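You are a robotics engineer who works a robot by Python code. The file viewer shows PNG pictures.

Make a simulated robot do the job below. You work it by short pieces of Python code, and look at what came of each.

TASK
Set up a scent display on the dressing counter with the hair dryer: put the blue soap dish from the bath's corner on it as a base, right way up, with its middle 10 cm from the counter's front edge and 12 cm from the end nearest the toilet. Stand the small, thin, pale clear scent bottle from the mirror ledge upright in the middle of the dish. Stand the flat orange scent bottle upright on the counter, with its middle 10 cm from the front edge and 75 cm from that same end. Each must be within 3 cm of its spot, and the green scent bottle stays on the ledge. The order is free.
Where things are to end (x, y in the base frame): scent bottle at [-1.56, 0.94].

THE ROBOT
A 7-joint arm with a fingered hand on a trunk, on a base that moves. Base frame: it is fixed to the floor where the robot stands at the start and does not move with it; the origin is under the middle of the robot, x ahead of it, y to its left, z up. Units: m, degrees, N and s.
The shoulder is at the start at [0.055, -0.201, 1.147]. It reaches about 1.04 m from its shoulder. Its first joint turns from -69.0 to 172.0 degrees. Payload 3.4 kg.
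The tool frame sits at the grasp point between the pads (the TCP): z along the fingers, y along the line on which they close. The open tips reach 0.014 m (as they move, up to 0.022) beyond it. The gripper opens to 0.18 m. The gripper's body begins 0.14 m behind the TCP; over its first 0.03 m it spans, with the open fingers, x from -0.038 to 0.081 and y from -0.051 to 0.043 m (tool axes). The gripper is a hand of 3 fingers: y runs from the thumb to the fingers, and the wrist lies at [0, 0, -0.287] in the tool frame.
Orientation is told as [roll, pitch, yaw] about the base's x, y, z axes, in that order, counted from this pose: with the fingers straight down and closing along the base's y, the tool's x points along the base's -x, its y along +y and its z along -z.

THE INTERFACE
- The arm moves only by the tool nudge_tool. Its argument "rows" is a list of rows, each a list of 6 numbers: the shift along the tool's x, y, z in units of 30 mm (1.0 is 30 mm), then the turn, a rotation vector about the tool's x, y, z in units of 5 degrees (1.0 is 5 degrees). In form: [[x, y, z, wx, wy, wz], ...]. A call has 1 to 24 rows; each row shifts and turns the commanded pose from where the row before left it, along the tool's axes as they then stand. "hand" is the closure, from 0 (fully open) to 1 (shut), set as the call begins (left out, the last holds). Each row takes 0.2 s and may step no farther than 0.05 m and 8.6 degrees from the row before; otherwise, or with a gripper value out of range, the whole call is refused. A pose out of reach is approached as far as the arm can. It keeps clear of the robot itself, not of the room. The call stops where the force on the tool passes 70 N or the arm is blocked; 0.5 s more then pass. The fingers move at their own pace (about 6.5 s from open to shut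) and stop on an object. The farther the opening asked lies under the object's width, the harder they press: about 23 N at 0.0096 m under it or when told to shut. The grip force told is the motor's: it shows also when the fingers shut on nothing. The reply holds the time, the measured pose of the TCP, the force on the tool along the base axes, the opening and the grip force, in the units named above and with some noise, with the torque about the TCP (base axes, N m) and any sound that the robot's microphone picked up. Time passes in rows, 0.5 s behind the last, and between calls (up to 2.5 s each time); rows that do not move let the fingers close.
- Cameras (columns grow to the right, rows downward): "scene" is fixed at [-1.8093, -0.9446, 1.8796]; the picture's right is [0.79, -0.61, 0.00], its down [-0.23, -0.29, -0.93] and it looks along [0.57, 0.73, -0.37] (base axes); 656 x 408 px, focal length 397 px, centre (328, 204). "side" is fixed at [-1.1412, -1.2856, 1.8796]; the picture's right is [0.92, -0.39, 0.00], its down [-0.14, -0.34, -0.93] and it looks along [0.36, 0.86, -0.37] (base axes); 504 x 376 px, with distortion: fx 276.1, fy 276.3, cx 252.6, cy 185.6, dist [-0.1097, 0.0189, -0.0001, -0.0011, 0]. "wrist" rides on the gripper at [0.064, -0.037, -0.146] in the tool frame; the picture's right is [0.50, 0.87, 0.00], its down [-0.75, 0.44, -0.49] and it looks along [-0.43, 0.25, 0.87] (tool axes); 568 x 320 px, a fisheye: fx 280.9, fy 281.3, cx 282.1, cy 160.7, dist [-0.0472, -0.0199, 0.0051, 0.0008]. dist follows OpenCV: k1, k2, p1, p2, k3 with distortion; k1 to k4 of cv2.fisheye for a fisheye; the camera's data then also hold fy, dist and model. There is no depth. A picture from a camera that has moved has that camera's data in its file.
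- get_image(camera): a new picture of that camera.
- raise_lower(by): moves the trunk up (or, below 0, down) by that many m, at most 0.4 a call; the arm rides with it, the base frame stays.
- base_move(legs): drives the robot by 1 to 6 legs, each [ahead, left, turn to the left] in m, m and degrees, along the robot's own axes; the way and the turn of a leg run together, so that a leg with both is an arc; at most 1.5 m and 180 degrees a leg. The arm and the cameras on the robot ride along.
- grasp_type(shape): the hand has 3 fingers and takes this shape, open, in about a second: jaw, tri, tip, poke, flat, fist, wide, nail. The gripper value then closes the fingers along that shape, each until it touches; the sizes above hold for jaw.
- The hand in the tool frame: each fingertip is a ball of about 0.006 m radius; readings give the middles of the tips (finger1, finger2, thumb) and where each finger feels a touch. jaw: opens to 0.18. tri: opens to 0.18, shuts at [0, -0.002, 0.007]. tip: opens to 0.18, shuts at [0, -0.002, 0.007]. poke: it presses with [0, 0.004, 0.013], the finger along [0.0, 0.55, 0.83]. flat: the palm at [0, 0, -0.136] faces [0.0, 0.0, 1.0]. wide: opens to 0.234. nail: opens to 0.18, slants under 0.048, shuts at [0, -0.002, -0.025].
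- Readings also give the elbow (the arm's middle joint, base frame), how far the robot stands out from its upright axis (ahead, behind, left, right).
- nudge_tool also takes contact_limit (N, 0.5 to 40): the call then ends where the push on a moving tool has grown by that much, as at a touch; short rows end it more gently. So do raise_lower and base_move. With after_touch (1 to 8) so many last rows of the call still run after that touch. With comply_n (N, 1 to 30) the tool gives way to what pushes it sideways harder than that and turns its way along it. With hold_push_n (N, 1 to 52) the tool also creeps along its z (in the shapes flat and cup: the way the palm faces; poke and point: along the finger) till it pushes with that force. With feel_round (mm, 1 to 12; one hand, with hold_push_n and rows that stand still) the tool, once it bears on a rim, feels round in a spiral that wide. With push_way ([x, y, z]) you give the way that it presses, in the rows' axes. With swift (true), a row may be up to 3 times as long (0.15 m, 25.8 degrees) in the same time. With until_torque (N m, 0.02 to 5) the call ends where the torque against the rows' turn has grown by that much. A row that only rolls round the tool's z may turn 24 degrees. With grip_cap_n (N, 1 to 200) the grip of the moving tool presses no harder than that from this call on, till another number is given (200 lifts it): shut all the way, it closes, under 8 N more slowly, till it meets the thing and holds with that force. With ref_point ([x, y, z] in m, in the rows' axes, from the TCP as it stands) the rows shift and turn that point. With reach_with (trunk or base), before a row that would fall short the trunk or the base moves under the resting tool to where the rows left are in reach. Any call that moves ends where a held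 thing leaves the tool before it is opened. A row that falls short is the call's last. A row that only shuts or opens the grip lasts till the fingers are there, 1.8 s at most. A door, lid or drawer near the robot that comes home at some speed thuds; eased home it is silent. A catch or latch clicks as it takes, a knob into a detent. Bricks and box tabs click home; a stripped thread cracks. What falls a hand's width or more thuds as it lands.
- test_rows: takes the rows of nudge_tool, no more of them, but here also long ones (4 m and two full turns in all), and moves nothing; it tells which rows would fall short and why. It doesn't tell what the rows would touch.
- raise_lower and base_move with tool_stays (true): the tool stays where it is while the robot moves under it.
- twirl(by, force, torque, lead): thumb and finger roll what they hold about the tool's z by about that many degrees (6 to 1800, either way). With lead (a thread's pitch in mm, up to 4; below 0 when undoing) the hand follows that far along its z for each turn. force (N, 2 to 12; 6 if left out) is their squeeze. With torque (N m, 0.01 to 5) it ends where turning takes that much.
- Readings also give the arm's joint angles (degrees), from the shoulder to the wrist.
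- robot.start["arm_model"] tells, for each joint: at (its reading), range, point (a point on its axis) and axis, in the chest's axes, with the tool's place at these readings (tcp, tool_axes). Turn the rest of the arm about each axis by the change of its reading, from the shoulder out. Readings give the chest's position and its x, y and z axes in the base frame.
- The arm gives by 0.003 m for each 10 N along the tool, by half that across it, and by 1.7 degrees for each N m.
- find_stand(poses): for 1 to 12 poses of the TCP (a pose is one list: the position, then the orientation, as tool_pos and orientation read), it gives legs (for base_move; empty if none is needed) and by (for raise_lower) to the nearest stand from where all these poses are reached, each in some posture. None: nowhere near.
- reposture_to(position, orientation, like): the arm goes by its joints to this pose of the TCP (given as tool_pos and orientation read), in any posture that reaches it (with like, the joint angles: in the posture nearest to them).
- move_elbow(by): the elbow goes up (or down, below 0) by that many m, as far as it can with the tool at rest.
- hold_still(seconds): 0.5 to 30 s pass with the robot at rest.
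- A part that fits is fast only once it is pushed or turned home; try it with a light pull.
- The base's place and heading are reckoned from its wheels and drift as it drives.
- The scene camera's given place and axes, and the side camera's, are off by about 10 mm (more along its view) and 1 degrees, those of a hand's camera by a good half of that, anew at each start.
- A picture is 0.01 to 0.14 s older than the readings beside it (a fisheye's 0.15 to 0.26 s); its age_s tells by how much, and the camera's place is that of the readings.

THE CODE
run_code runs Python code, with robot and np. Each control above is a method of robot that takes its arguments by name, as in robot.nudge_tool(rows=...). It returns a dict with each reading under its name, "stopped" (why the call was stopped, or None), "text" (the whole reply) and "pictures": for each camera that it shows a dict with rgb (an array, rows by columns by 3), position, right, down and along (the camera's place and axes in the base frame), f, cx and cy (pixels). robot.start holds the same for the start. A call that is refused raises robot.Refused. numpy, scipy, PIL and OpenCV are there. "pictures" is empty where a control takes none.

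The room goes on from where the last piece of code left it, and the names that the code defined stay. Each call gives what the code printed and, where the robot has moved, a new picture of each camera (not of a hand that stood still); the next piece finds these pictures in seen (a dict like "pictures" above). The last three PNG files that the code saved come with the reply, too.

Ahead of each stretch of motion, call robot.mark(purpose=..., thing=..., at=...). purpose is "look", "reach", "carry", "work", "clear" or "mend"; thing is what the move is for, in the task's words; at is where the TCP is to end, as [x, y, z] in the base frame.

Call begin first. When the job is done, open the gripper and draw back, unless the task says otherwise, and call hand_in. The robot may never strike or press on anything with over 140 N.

Request:
begin()

```text
The code runs in /workdir/runs/start0.
time_s: 0.0
tool_pos: [0.3274, -0.1308, 1.3009]
orientation: [0.1, 0.0, -0.1]
ft_force: [-0.4, -0.9, -0.2]
moment: [0.03, -0.02, 0.04]
gripper_width: 0.1799
grasp_force: 0.0
shape: jaw
fingertips: [[0.0823, 0.0484, 0.0075], [-0.0827, 0.0484, 0.0066], [0.0001, -0.0953, 0.0075]]
joint angles: [1.4, 147.1, 45.5, 95.8, -27.4, 103.5, 132.1]
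elbow: [0.1075, -0.3915, 1.4797]
trunk travel left (down, up): [-0.255, 0.287]
robot x, y, heading: [0.0025, 0.0016, 0.1]
stands out: [0.426, 0.275, 0.27, 0.483]
chest position: [0.0374, -0.0039, 1.149]
chest axes: [[0.9929, 0.0004, -0.1193], [0.0, 1.0, 0.0038], [0.1193, -0.0037, 0.9928]]
at 0 s; pictures: scene, wrist, side
```

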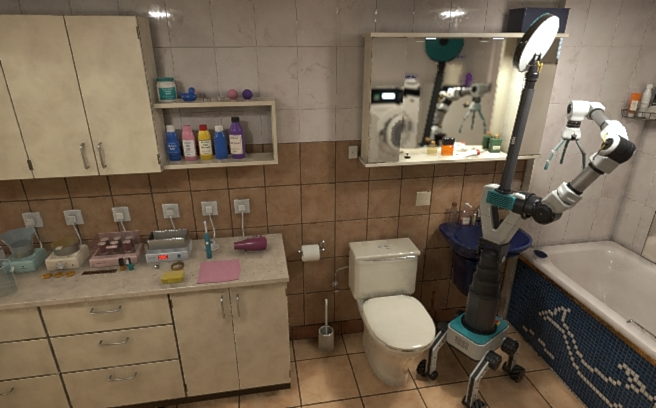

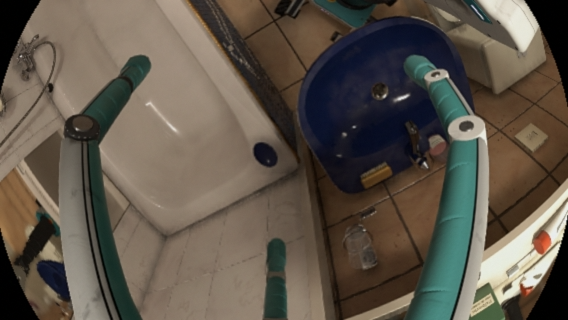

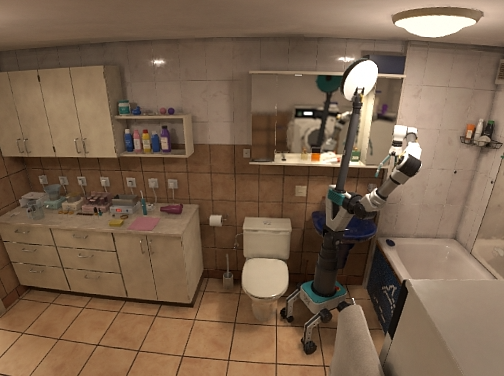

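```python
import cv2, json
from PIL import Image
s=robot.start
print(s.keys())
for k,v in s.items():
    if k not in('pictures','text'): print(k,v)
for n,p in s['pictures'].items():
    print(n,{k:v for k,v in p.items() if k!='rgb'})
def crop(p,box,sc,name):
    a=p['rgb'] if isinstance(p,dict) else p
    x0,y0,x1,y1=box
    c=cv2.resize(a[y0:y1,x0:x1],None,fx=sc,fy=sc,interpolation=cv2.INTER_CUBIC)
    Image.fromarray(c).save(name)
P=s['pictures']
crop(P['scene'],(0,0,656,408),2,'a.png')
crop(P['scene'],(380,110,540,180),8,'b.png')
crop(P['side'],(0,0,504,376),3,'c.png')
```

```text
dict_keys(['stopped', 'text', 'time_s', 'tool_pos', 'orientation', 'ft_force', 'moment', 'gripper_width', 'grasp_force', 'shape', 'fingertips', 'joint angles', 'elbow', 'trunk travel left (down, up)', 'robot x, y, heading', 'stands out', 'chest position', 'chest axes', 'pictures', 'arm_model'])
stopped None
time_s 0.0
tool_pos [0.3274, -0.1308, 1.3009]
orientation [0.1, 0.0, -0.1]
ft_force [-0.4, -0.9, -0.2]
moment [0.03, -0.02, 0.04]
gripper_width 0.1799
grasp_force 0.0
shape jaw
fingertips [[0.0823, 0.0484, 0.0075], [-0.0827, 0.0484, 0.0066], [0.0001, -0.0953, 0.0075]]
joint angles [1.4, 147.1, 45.5, 95.8, -27.4, 103.5, 132.1]
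elbow [0.1075, -0.3915, 1.4797]
trunk travel left (down, up) [-0.255, 0.287]
robot x, y, heading [0.0025, 0.0016, 0.1]
stands out [0.426, 0.275, 0.27, 0.483]
chest position [0.0374, -0.0039, 1.149]
chest axes [[0.9929, 0.0004, -0.1193], [0.0, 1.0, 0.0038], [0.1193, -0.0037, 0.9928]]
arm_model {'at': [1.44, 147.13, 45.52, 95.83, -27.38, 103.55, 132.1], 'range': [[-66.0, 170.0], [-23.0, 147.0], [-147.0, 147.0], [2.0, 144.0], [-164.0, 164.0], [-115.0, 115.0], [-172.0, 172.0]], 'point': [[0.0174, -0.1217, 0.0008], [0.0174, -0.1967, 0.0011], [0.0147, -0.259, 0.0983], [0.0306, -0.385, 0.3379], [0.1104, -0.3262, 0.4021], [0.2328, -0.1194, 0.4729], [0.2394, -0.1197, 0.4183]], 'axis': [[-0.0004, -1.0, 0.0037], [-0.9996, 0.0003, -0.0273], [-0.0232, -0.5397, 0.8416], [-0.7234, 0.5901, 0.3585], [0.6889, 0.6521, 0.3165], [-0.664, 0.7429, -0.0856], [0.1215, -0.0058, -0.9926]], 'slides': [False, False, False, False, False, False, False], 'tcp': [0.2677, -0.121, 0.1878], 'tool_axes': [[-0.9926, 0.0014, -0.1215], [0.0021, 1.0, -0.0055], [0.1215, -0.0058, -0.9926]]}
scene {'position': array([-1.8093, -0.9446,  1.8796]), 'right': array([ 0.7888, -0.6146,  0.    ]), 'down': array([-0.227 , -0.2914, -0.9293]), 'along': array([ 0.5711,  0.7331, -0.3694]), 'f': 397.4, 'cx': 328.0, 'cy': 204.0, 'age_s': 0.087}
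wrist {'position': array([ 0.2633, -0.1679,  1.446 ]), 'right': array([-0.4993,  0.8664,  0.0025]), 'down': array([0.7543, 0.4333, 0.4932]), 'along': array([ 0.4263,  0.2482, -0.8699]), 'f': 280.9, 'cx': 282.1, 'cy': 160.7, 'fy': 281.3, 'dist': array([-0.0472, -0.0199,  0.0051,  0.0008]), 'model': 'fisheye', 'age_s': 0.16}
side {'position': array([-1.1412, -1.2856,  1.8796]), 'right': array([ 0.9218, -0.3876,  0.    ]), 'down': array([-0.1421, -0.3381, -0.9303]), 'along': array([ 0.3605,  0.8576, -0.3668]), 'f': 276.1, 'cx': 252.6, 'cy': 185.6, 'fy': 276.3, 'dist': array([-1.097e-01,  1.890e-02, -1.000e-04, -1.100e-03,  0.000e+00]), 'model': 'radial', 'age_s': 0.042}
at 0 s; pictures: a.png, b.png, c.png
```

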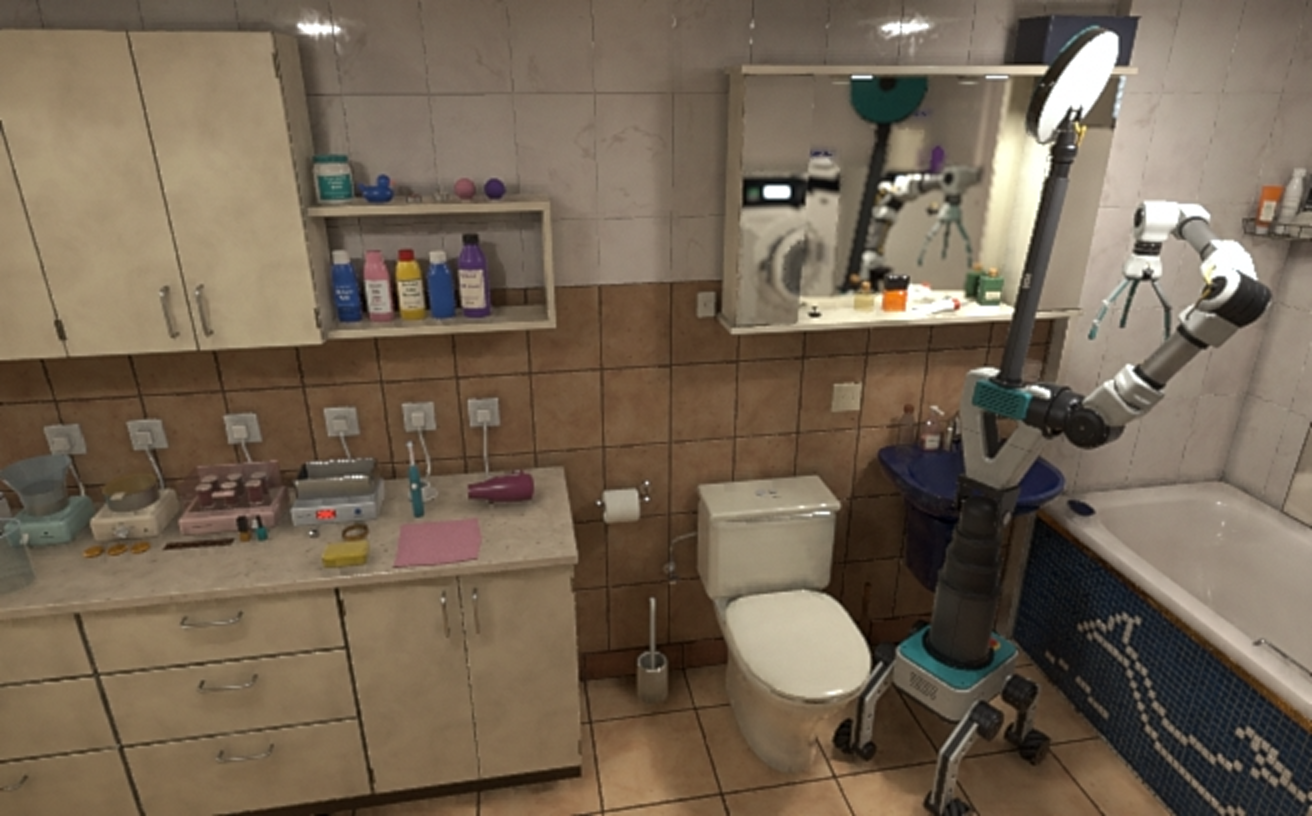

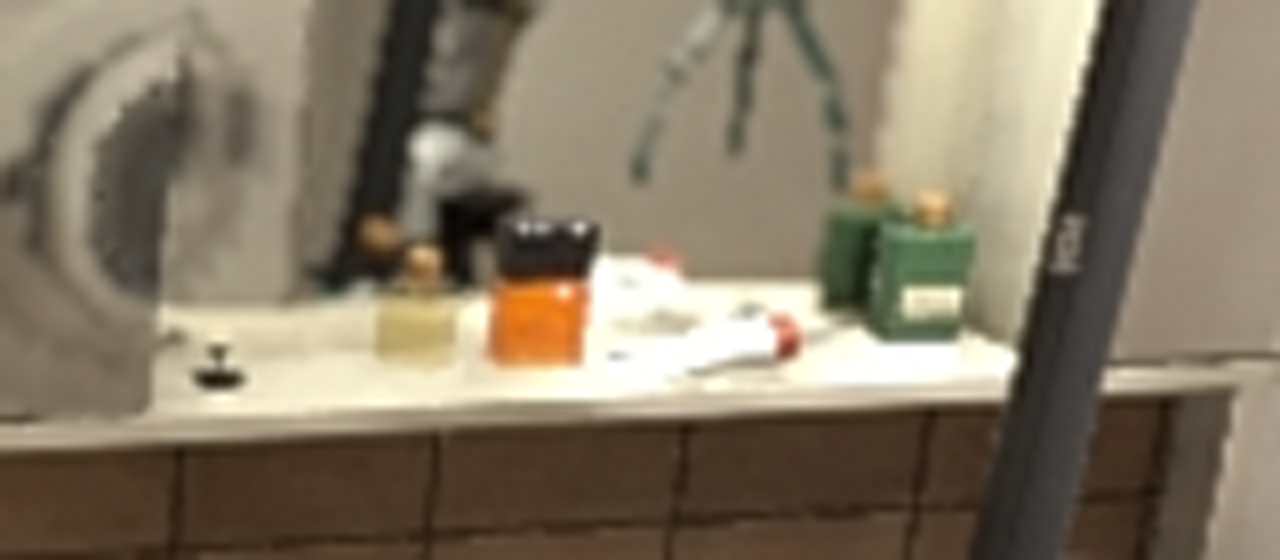

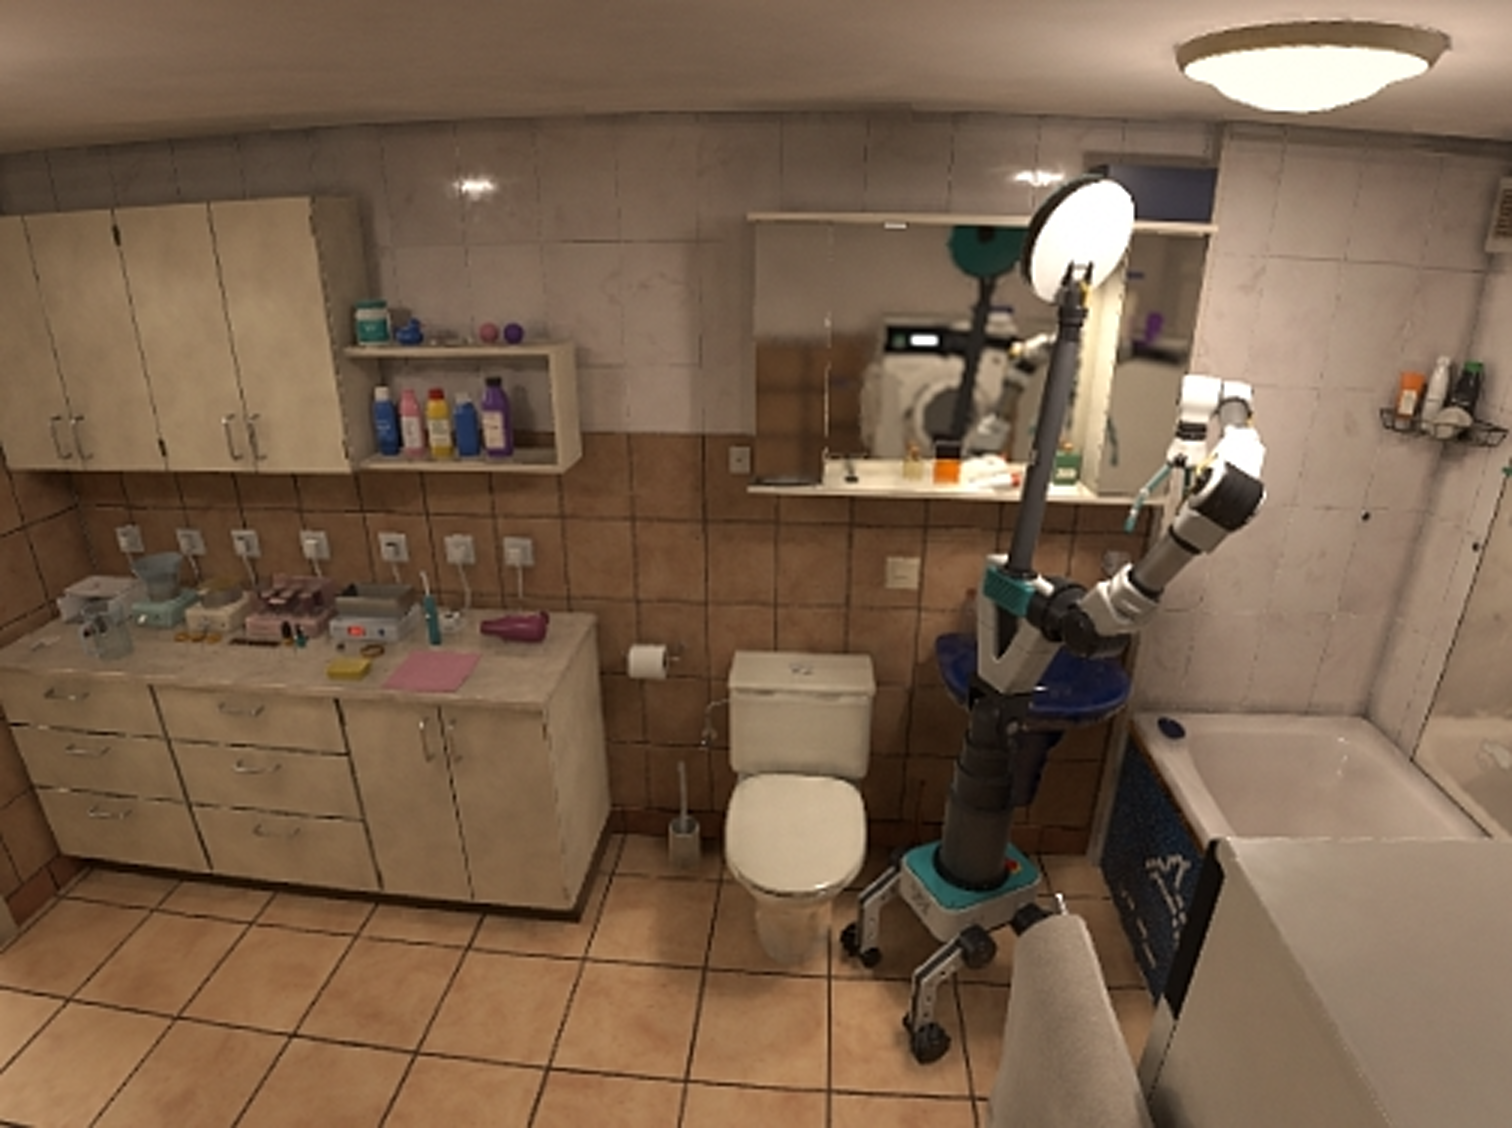

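```python
from scipy.spatial.transform import Rotation as Rot
from scipy.optimize import least_squares
def camR(p): 
    M=np.array([p['right'],p['down'],p['along']]); U,_,V=np.linalg.svd(M); return U@V
def KK(p): return np.array([[p['f'],0,p['cx']],[0,p.get('fy',p['f']),p['cy']],[0,0,1.]])
def ray(p,uv):
    pt=np.array(uv,float).reshape(1,1,2)
    m=p.get('model')
    if m=='fisheye':
        x=(uv[0]-p['cx'])/p['f']; y=(uv[1]-p['cy'])/p['fy']; rd=np.hypot(x,y); th=rd; k=p['dist']
        for _ in range(30): th=rd/(1+k[0]*th**2+k[1]*th**4+k[2]*th**6+k[3]*th**8)
        d=np.array([x/rd*np.sin(th),y/rd*np.sin(th),np.cos(th)])
    else:
        n=cv2.undistortPointsIter(pt,KK(p),np.array(p.get('dist',np.zeros(5)),float),None,None,(3,100,1e-9)).ravel(); d=np.array([n[0],n[1],1])
    d=camR(p).T@d
    return np.array(p['position'],float),d/np.linalg.norm(d)
def proj(p,X):
    X=np.atleast_2d(np.array(X,float)); c=(X-p['position'])@camR(p).T
    if p.get('model')=='fisheye':
        r=np.hypot(c[:,0],c[:,1])+1e-12; th=np.arctan2(r,c[:,2]); k=p['dist']
        td=th*(1+k[0]*th**2+k[1]*th**4+k[2]*th**6+k[3]*th**8)
        o=np.c_[p['cx']+p['f']*td*c[:,0]/r,p['cy']+p['fy']*td*c[:,1]/r]
    else:
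        o=cv2.projectPoints(c,np.zeros(3),np.zeros(3),KK(p),np.array(p.get('dist',np.zeros(5)),float))[0].reshape(-1,2)
    return o if len(o)>1 else o[0]
def tri(*obs):
    A=np.zeros((3,3));b=np.zeros(3);rs=[]
    for p,uv in obs:
        o,d=ray(p,uv);M=np.eye(3)-np.outer(d,d);A+=M;b+=M@o;rs.append((o,M))
    X=np.linalg.solve(A,b)
    return X,[round(float(np.linalg.norm(M@(X-o))),4) for o,M in rs]
def onz(p,uv,z):
    o,d=ray(p,uv);return o+d*(z-o[2])/d[2]
def avg(cam,n=8):
    ims=[robot.get_image(camera=cam)['pictures'][cam] for _ in range(n)]
    p=dict(ims[-1]);p['rgb']=np.mean([i['rgb'].astype(float) for i in ims],0).round().astype(np.uint8);return p
def gcrop(p,box,sc,name,step=10,pts=None,gam=1.0):
    a=p['rgb']; x0,y0,x1,y1=box
    a=(255*(a/255.)**gam).astype(np.uint8)
    c=cv2.resize(a[y0:y1,x0:x1],None,fx=sc,fy=sc,interpolation=cv2.INTER_CUBIC).copy()
    for x in range((x0+step-1)//step*step,x1,step):
        X=int((x-x0+.5)*sc);cv2.line(c,(X,0),(X,8),(255,255,0),1);cv2.putText(c,str(x),(X-12,20),0,0.4,(255,255,0),1)
        for y in range((y0+step-1)//step*step,y1,step):
            cv2.circle(c,(X,int((y-y0+.5)*sc)),1,(0,255,255),-1)
    for y in range((y0+step-1)//step*step,y1,step):
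        Y=int((y-y0+.5)*sc);cv2.line(c,(0,Y),(8,Y),(255,255,0),1);cv2.putText(c,str(y),(10,Y+4),0,0.4,(255,255,0),1)
    if pts is not None:
        for u,v in np.atleast_2d(pts): cv2.circle(c,(int((u-x0+.5)*sc),int((v-y0+.5)*sc)),2,(255,0,0),-1)
    Image.fromarray(c).save(name)
np.set_printoptions(precision=4,suppress=True)
S0=avg('scene');D0=avg('side');W0=avg('wrist')
gcrop(S0,(100,215,310,300),7,'a.png')
gcrop(D0,(70,190,220,250),9,'b.png')
gcrop(W0,(0,0,568,320),2.7,'c.png',step=20,gam=.7)
```

```text
at 0 s; pictures: a.png, b.png, c.png
```

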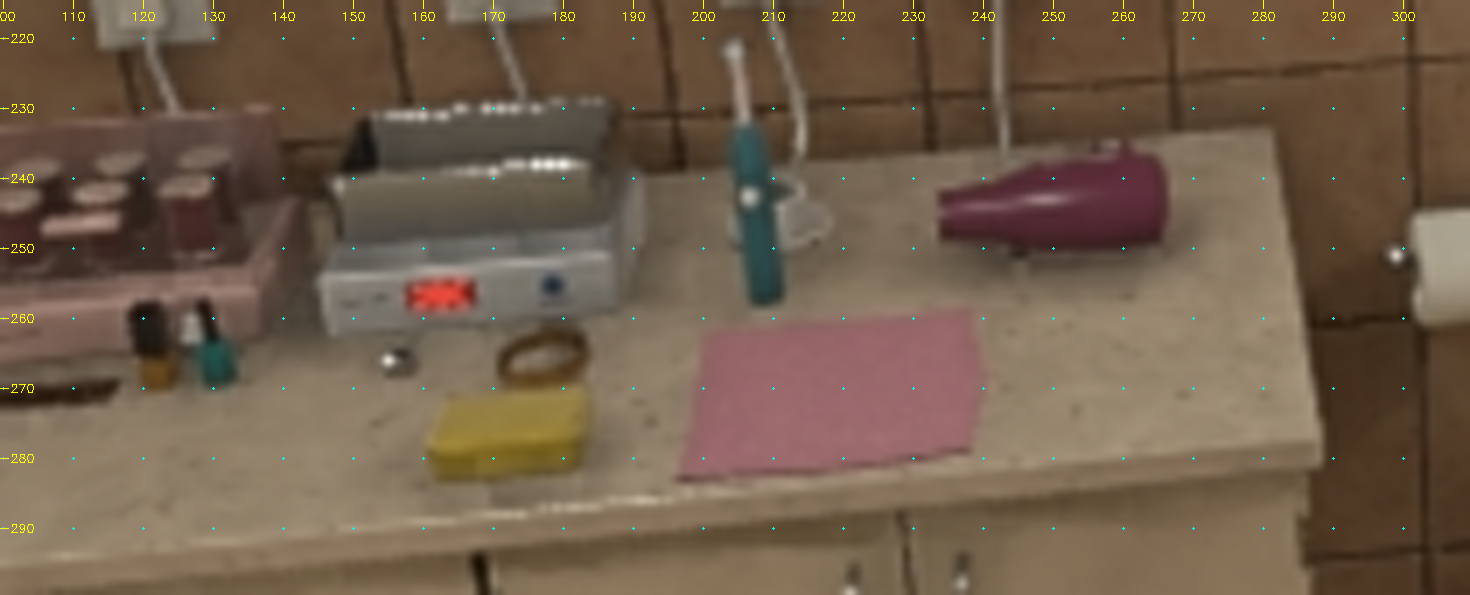

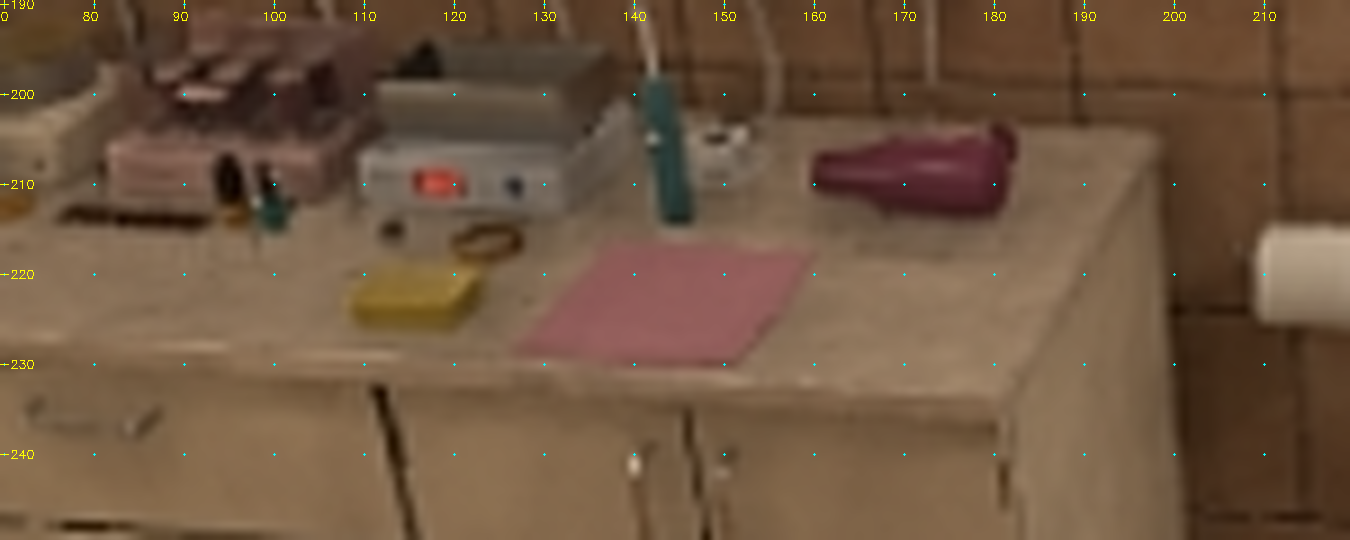

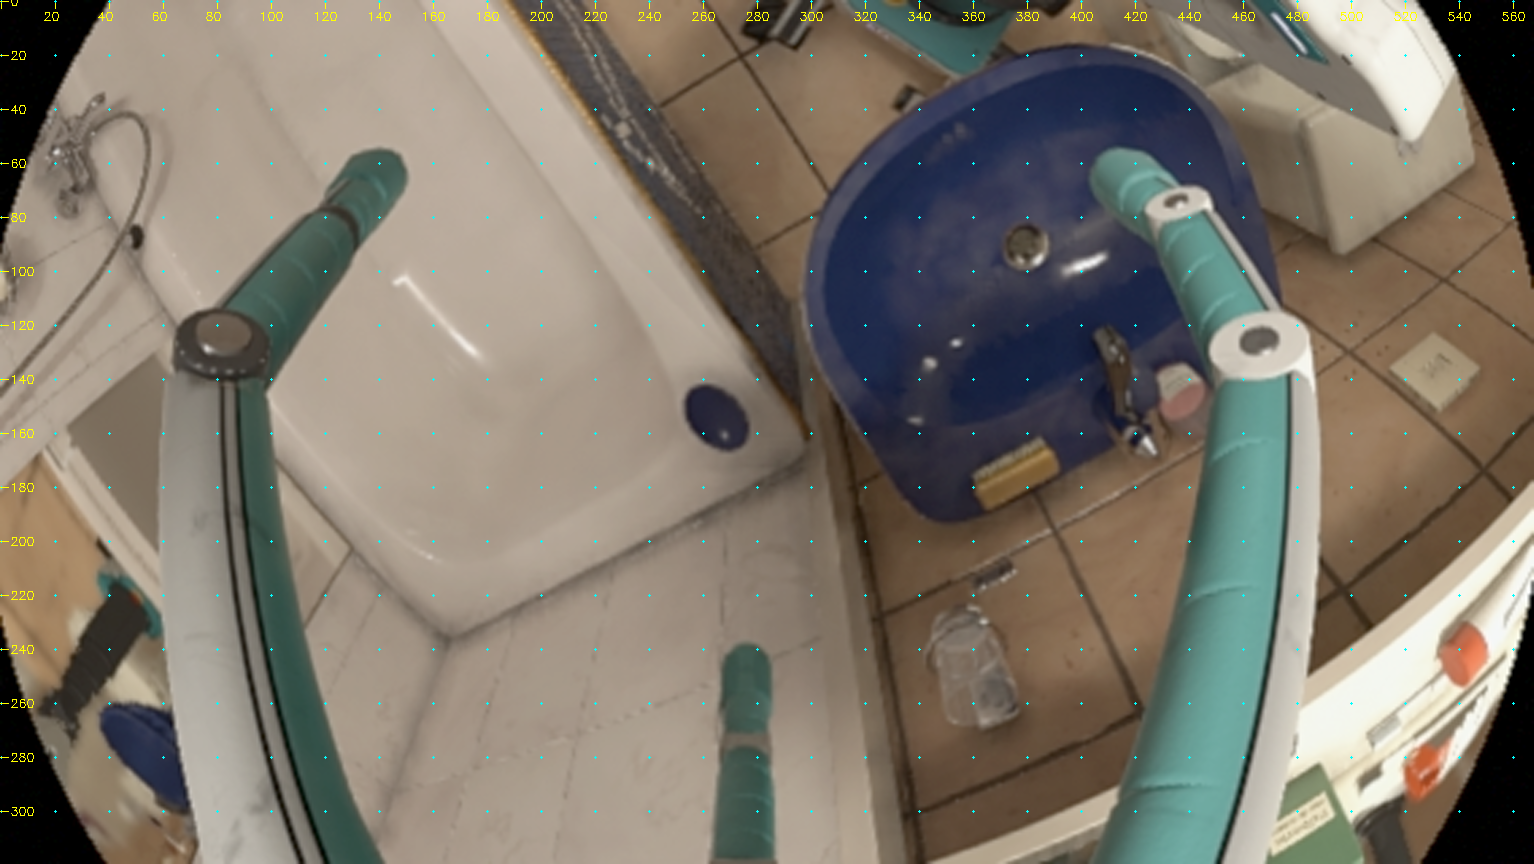

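```python
gcrop(S0,(350,110,560,190),7,'a.png')
gcrop(D0,(240,120,400,200),9,'b.png')
gcrop(S0,(400,190,600,300),7,'c.png',gam=.7)
for n,a,b in [('corner front',(288,277),(181.5,233.5)),('corner back',(281,233),(198,204.5)),('cloth fl',(196.3,283),(127,228.5)),('cloth fr',(238,279),(151.3,230)),('cloth br',(238,259),(159.7,218)),('btn',(178.5,255.3),(126.7,210.3)),('display',(162.5,256.7),(118,210)),('tb',(206.6,242.5),(142,204.8))]:
    print(n,tri((S0,a),(D0,b)))
```

```text
corner front (array([-0.9541,  0.4642,  0.851 ]), [0.002, 0.002])
corner back (array([-0.7449,  0.8655,  0.8669]), [0.0036, 0.0036])
cloth fl (array([-1.323 ,  0.6715,  0.8582]), [0.0021, 0.0021])
cloth fr (array([-1.1536,  0.5882,  0.8553]), [0.0022, 0.0022])
cloth br (array([-1.0775,  0.7419,  0.8651]), [0.0044, 0.0044])
btn (array([-1.3199,  0.907 ,  0.8989]), [0.0027, 0.0027])
display (array([-1.388 ,  0.9413,  0.8987]), [0.0031, 0.0031])
tb (array([-1.1941,  0.8379,  0.9576]), [0.0041, 0.0041])
at 0 s; pictures: a.png, b.png, c.png
```

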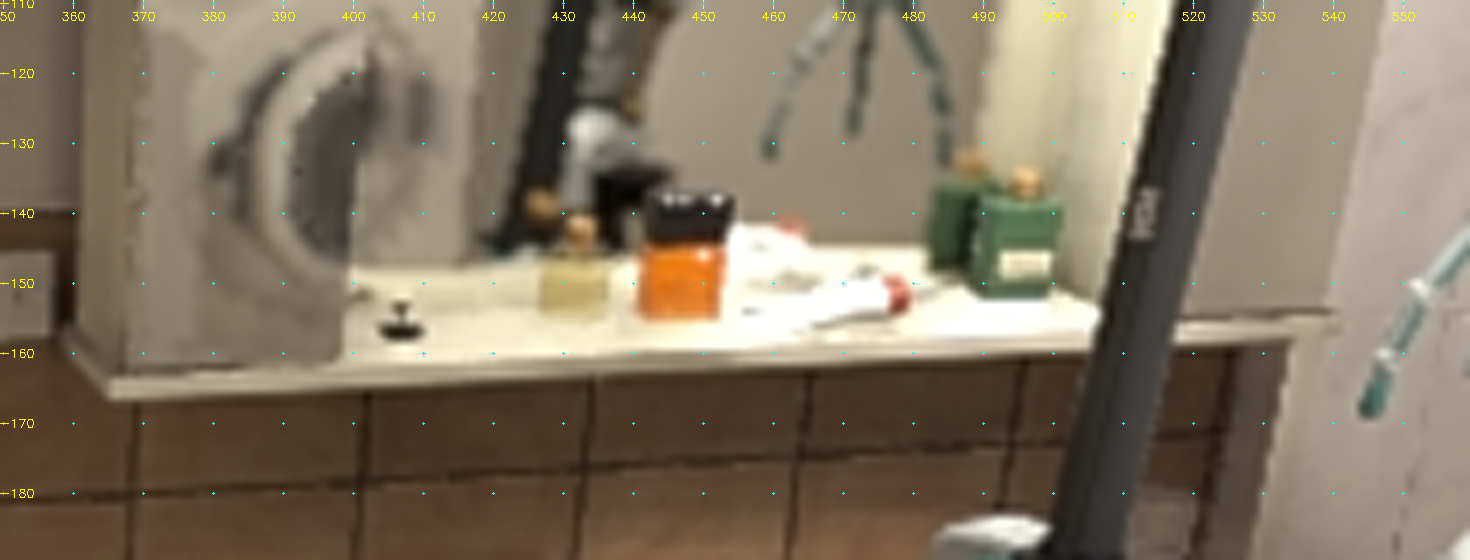

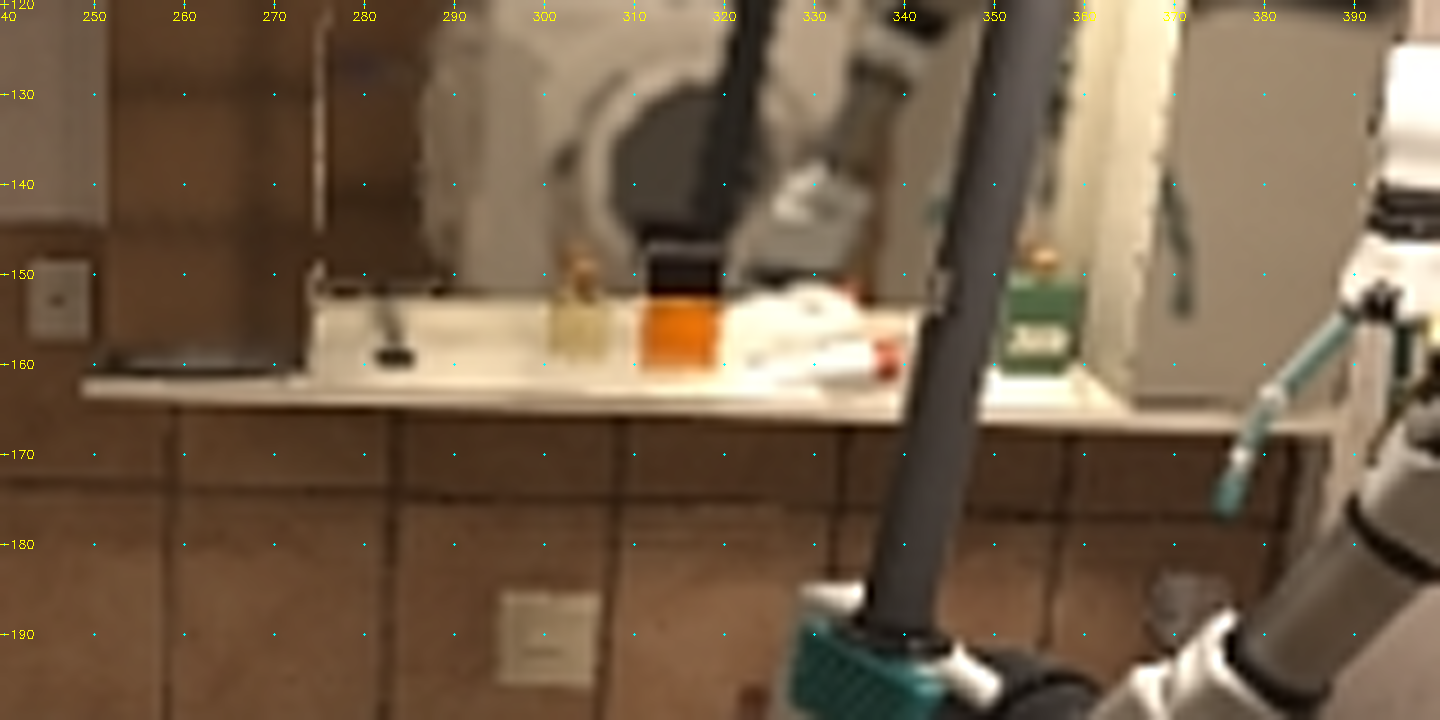

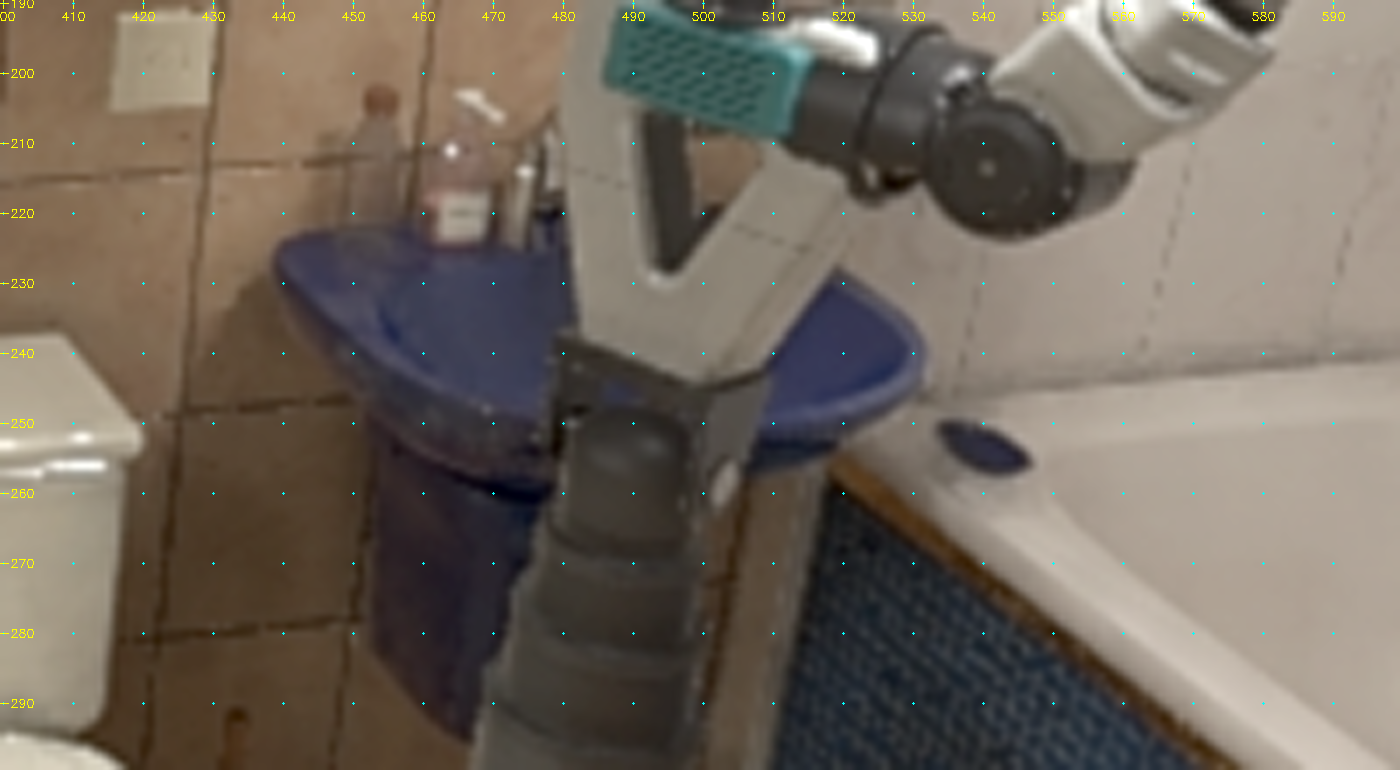

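```python
for n,a,b in [('pale cap',(432.7,142.3),(304.3,150)),('pale base',(431.7,154.7),(304,159.5)),('orange base',(446.8,155),(315,160.4)),('orange top',(447.6,144.2),(315.4,152.5)),('green cap',(496.2,135.5),(355.3,148.3)),('green label',(496,147.3),(354.8,157.3)),('ledge left',(365.3,164.5),(249,162)),('tube cap',(477.7,151.6),(338,159.4)),('socket',(422.6,198.3),(300.4,190.6)),('razor',(406.8,157),(283.3,159.2)),('finger',(545.4,167.5),(375.8,175.3)),('dish',(540.1,253.4),(390,242.3))]:
    print(n,tri((S0,a),(D0,b)))
print('dish',tri((S0,(540.1,253.4)),(W0,(264.8,154))))
print('socket',tri((S0,(422.6,198.3)),(W0,(530.6,136.6))))
print('tube cap',tri((S0,(477.7,151.6)),(W0,(542,241.6))))
def topview(p,z,xr,yr,res,name=None,step=0.25,gam=1,ret=False):
    xs=np.arange(xr[0],xr[1],res);ys=np.arange(yr[1],yr[0],-res)
    X,Y=np.meshgrid(xs,ys);W=np.c_[X.ravel(),Y.ravel(),np.full(X.size,z)]
    uv=proj(p,W);c=(W-p['position'])@camR(p).T
    uv[(c[:,2]<0.1*np.linalg.norm(c,axis=1))]=-10
    im=cv2.remap(p['rgb'],uv[:,0].reshape(X.shape).astype('f4'),uv[:,1].reshape(X.shape).astype('f4'),cv2.INTER_CUBIC)
    im=(255*(im/255.)**gam).astype(np.uint8)
    for x in np.arange(np.ceil(xr[0]/step)*step,xr[1],step):
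        cv2.putText(im,'%.2f'%x,(int((x-xr[0])/res)-15,12),0,.4,(255,255,0),1)
        for y in np.arange(np.ceil(yr[0]/step)*step,yr[1],step):
            cv2.circle(im,(int(round((x-xr[0])/res)),int(round((yr[1]-y)/res))),2,(0,255,255),-1)
            cv2.putText(im,'%.2f'%y,(0,int((yr[1]-y)/res)+4),0,.4,(255,255,0),1)
    if name: Image.fromarray(im).save(name)
    if ret: return im
topview(D0,0,(-2.8,1.2),(-1.3,1.8),0.0032,'a.png')
topview(S0,0.855,(-2,-0.6),(0.3,1.4),0.0012,'b.png',step=.1)
gcrop(D0,(240,220,504,376),5.5,'c.png',gam=.7,step=20)
```

```text
pale cap (array([-0.0008,  0.424 ,  1.3756]), [0.004, 0.004])
pale base (array([0.0024, 0.4245, 1.3025]), [0.0054, 0.0054])
orange base (array([0.0634, 0.3673, 1.3035]), [0.0046, 0.0046])
orange top (array([0.0632, 0.3699, 1.3645]), [0.0051, 0.0051])
green cap (array([0.3266, 0.2384, 1.4026]), [0.0037, 0.0037])
green label (array([0.3197, 0.2245, 1.3379]), [0.0037, 0.0037])
ledge left (array([-0.4033,  0.5382,  1.2942]), [0.0021, 0.0021])
tube cap (array([0.1872, 0.255 , 1.3273]), [0.0036, 0.0036])
socket (array([0.022 , 0.4747, 1.0213]), [0.0028, 0.0028])
razor (array([-0.1491,  0.4758,  1.3054]), [0.0032, 0.0032])
finger (array([ 0.1801, -0.1217,  1.3256]), [0.002, 0.002])
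dish (array([ 0.5823, -0.0304,  0.6742]), [0.0024, 0.0024])
dish (array([0.6676, 0.0025, 0.6337]), [0.0006, 0.0006])
socket (array([0.0872, 0.521 , 0.987 ]), [0.0082, 0.0082])
tube cap (array([0.2633, 0.2989, 1.3012]), [0.0091, 0.0091])
at 0 s; pictures: a.png, b.png, c.png
```

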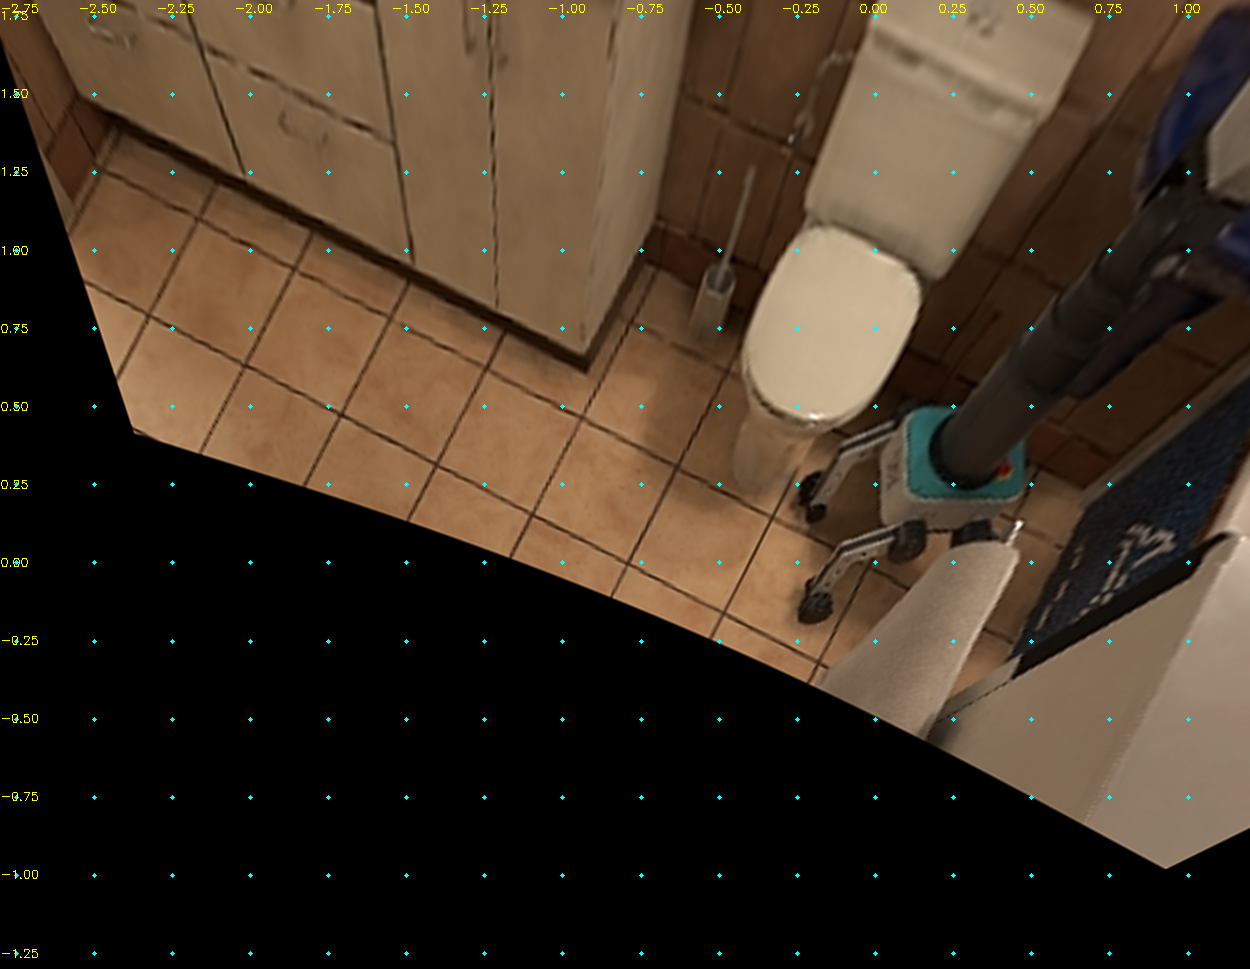

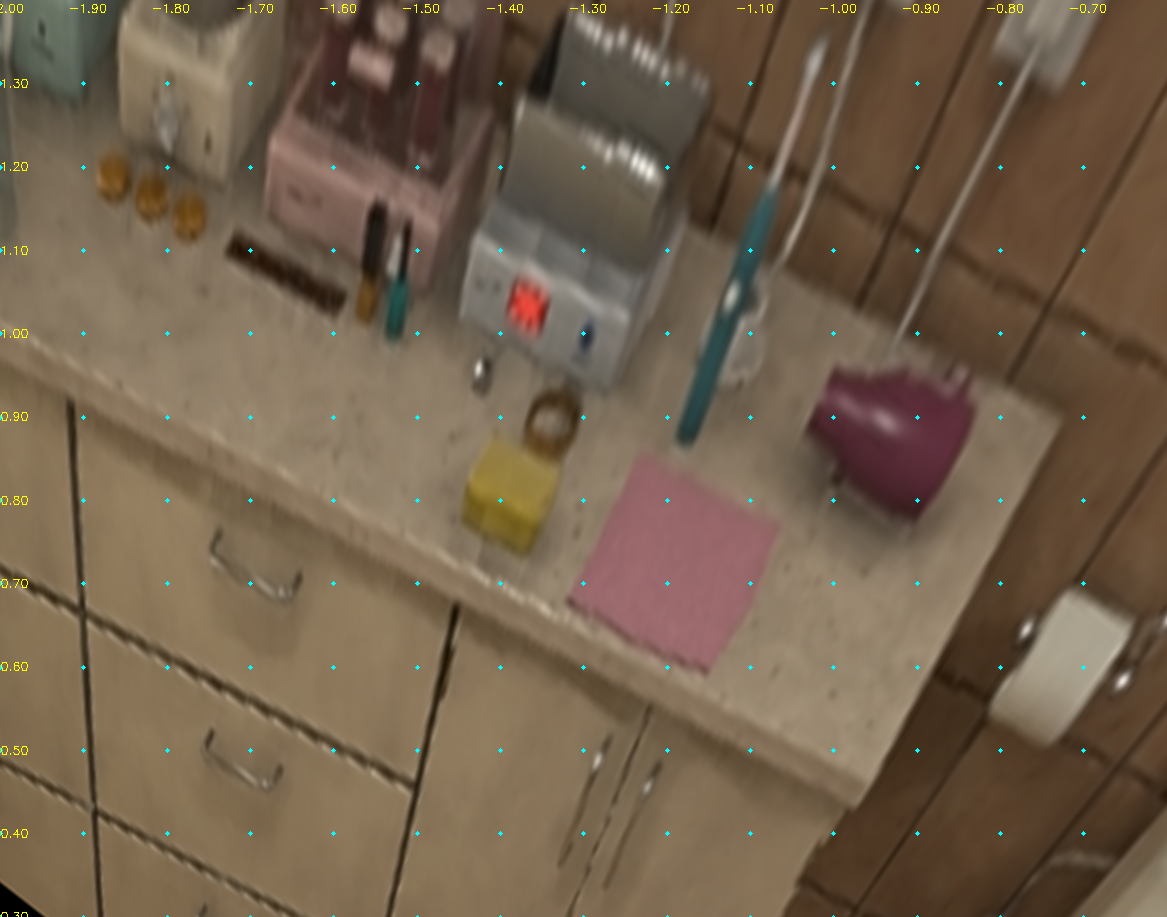

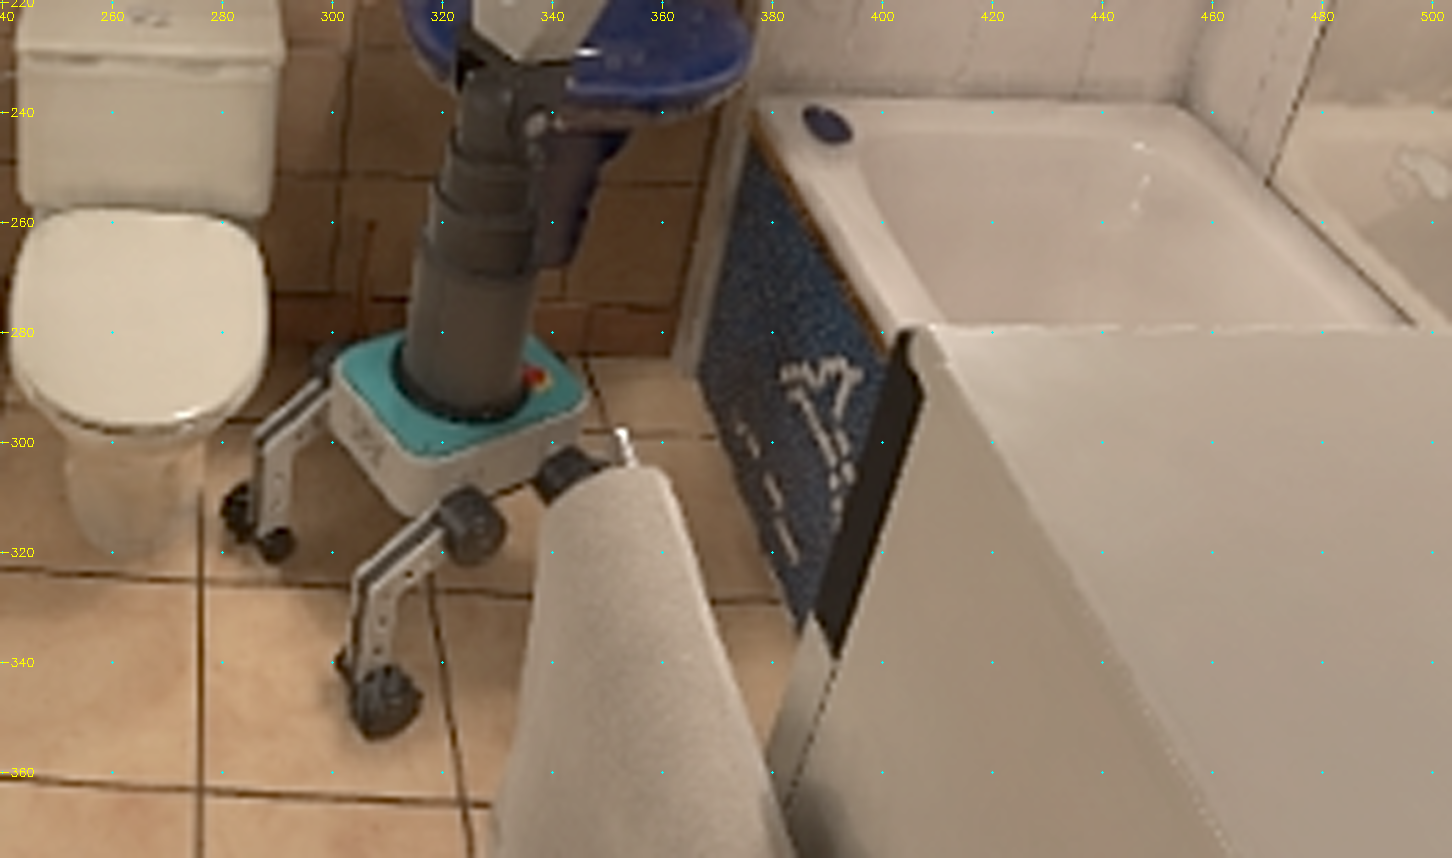

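```python
gcrop(S0,(520,90,656,190),9,'a.png',gam=.8)
gcrop(S0,(220,300,600,408),4,'b.png',gam=.7,step=20)
gcrop(D0,(0,260,400,376),4,'c.png',gam=.7,step=20)
def Rtool(o): return Rot.from_euler('xyz',o,degrees=True).as_matrix()@np.diag([-1.,1,-1])
def Ori(R): return Rot.from_matrix(R@np.diag([-1.,1,-1])).as_euler('xyz',degrees=True)
def tipsW(r): return np.array(r['tool_pos'])+np.array(r['fingertips'])@Rtool(r['orientation']).T
print(tipsW(s),proj(S0,tipsW(s)),proj(D0,tipsW(s)))
```

```text
[[ 0.2452 -0.0822  1.2935]
 [ 0.4102 -0.0825  1.2944]
 [ 0.3271 -0.2261  1.2932]] [[542.3602 169.9959]
 [557.3495 164.3248]
 [579.7292 173.7471]] [[377.7518 176.5365]
 [395.3068 173.3077]
 [404.4845 182.1317]]
at 0 s; pictures: a.png, b.png, c.png
```

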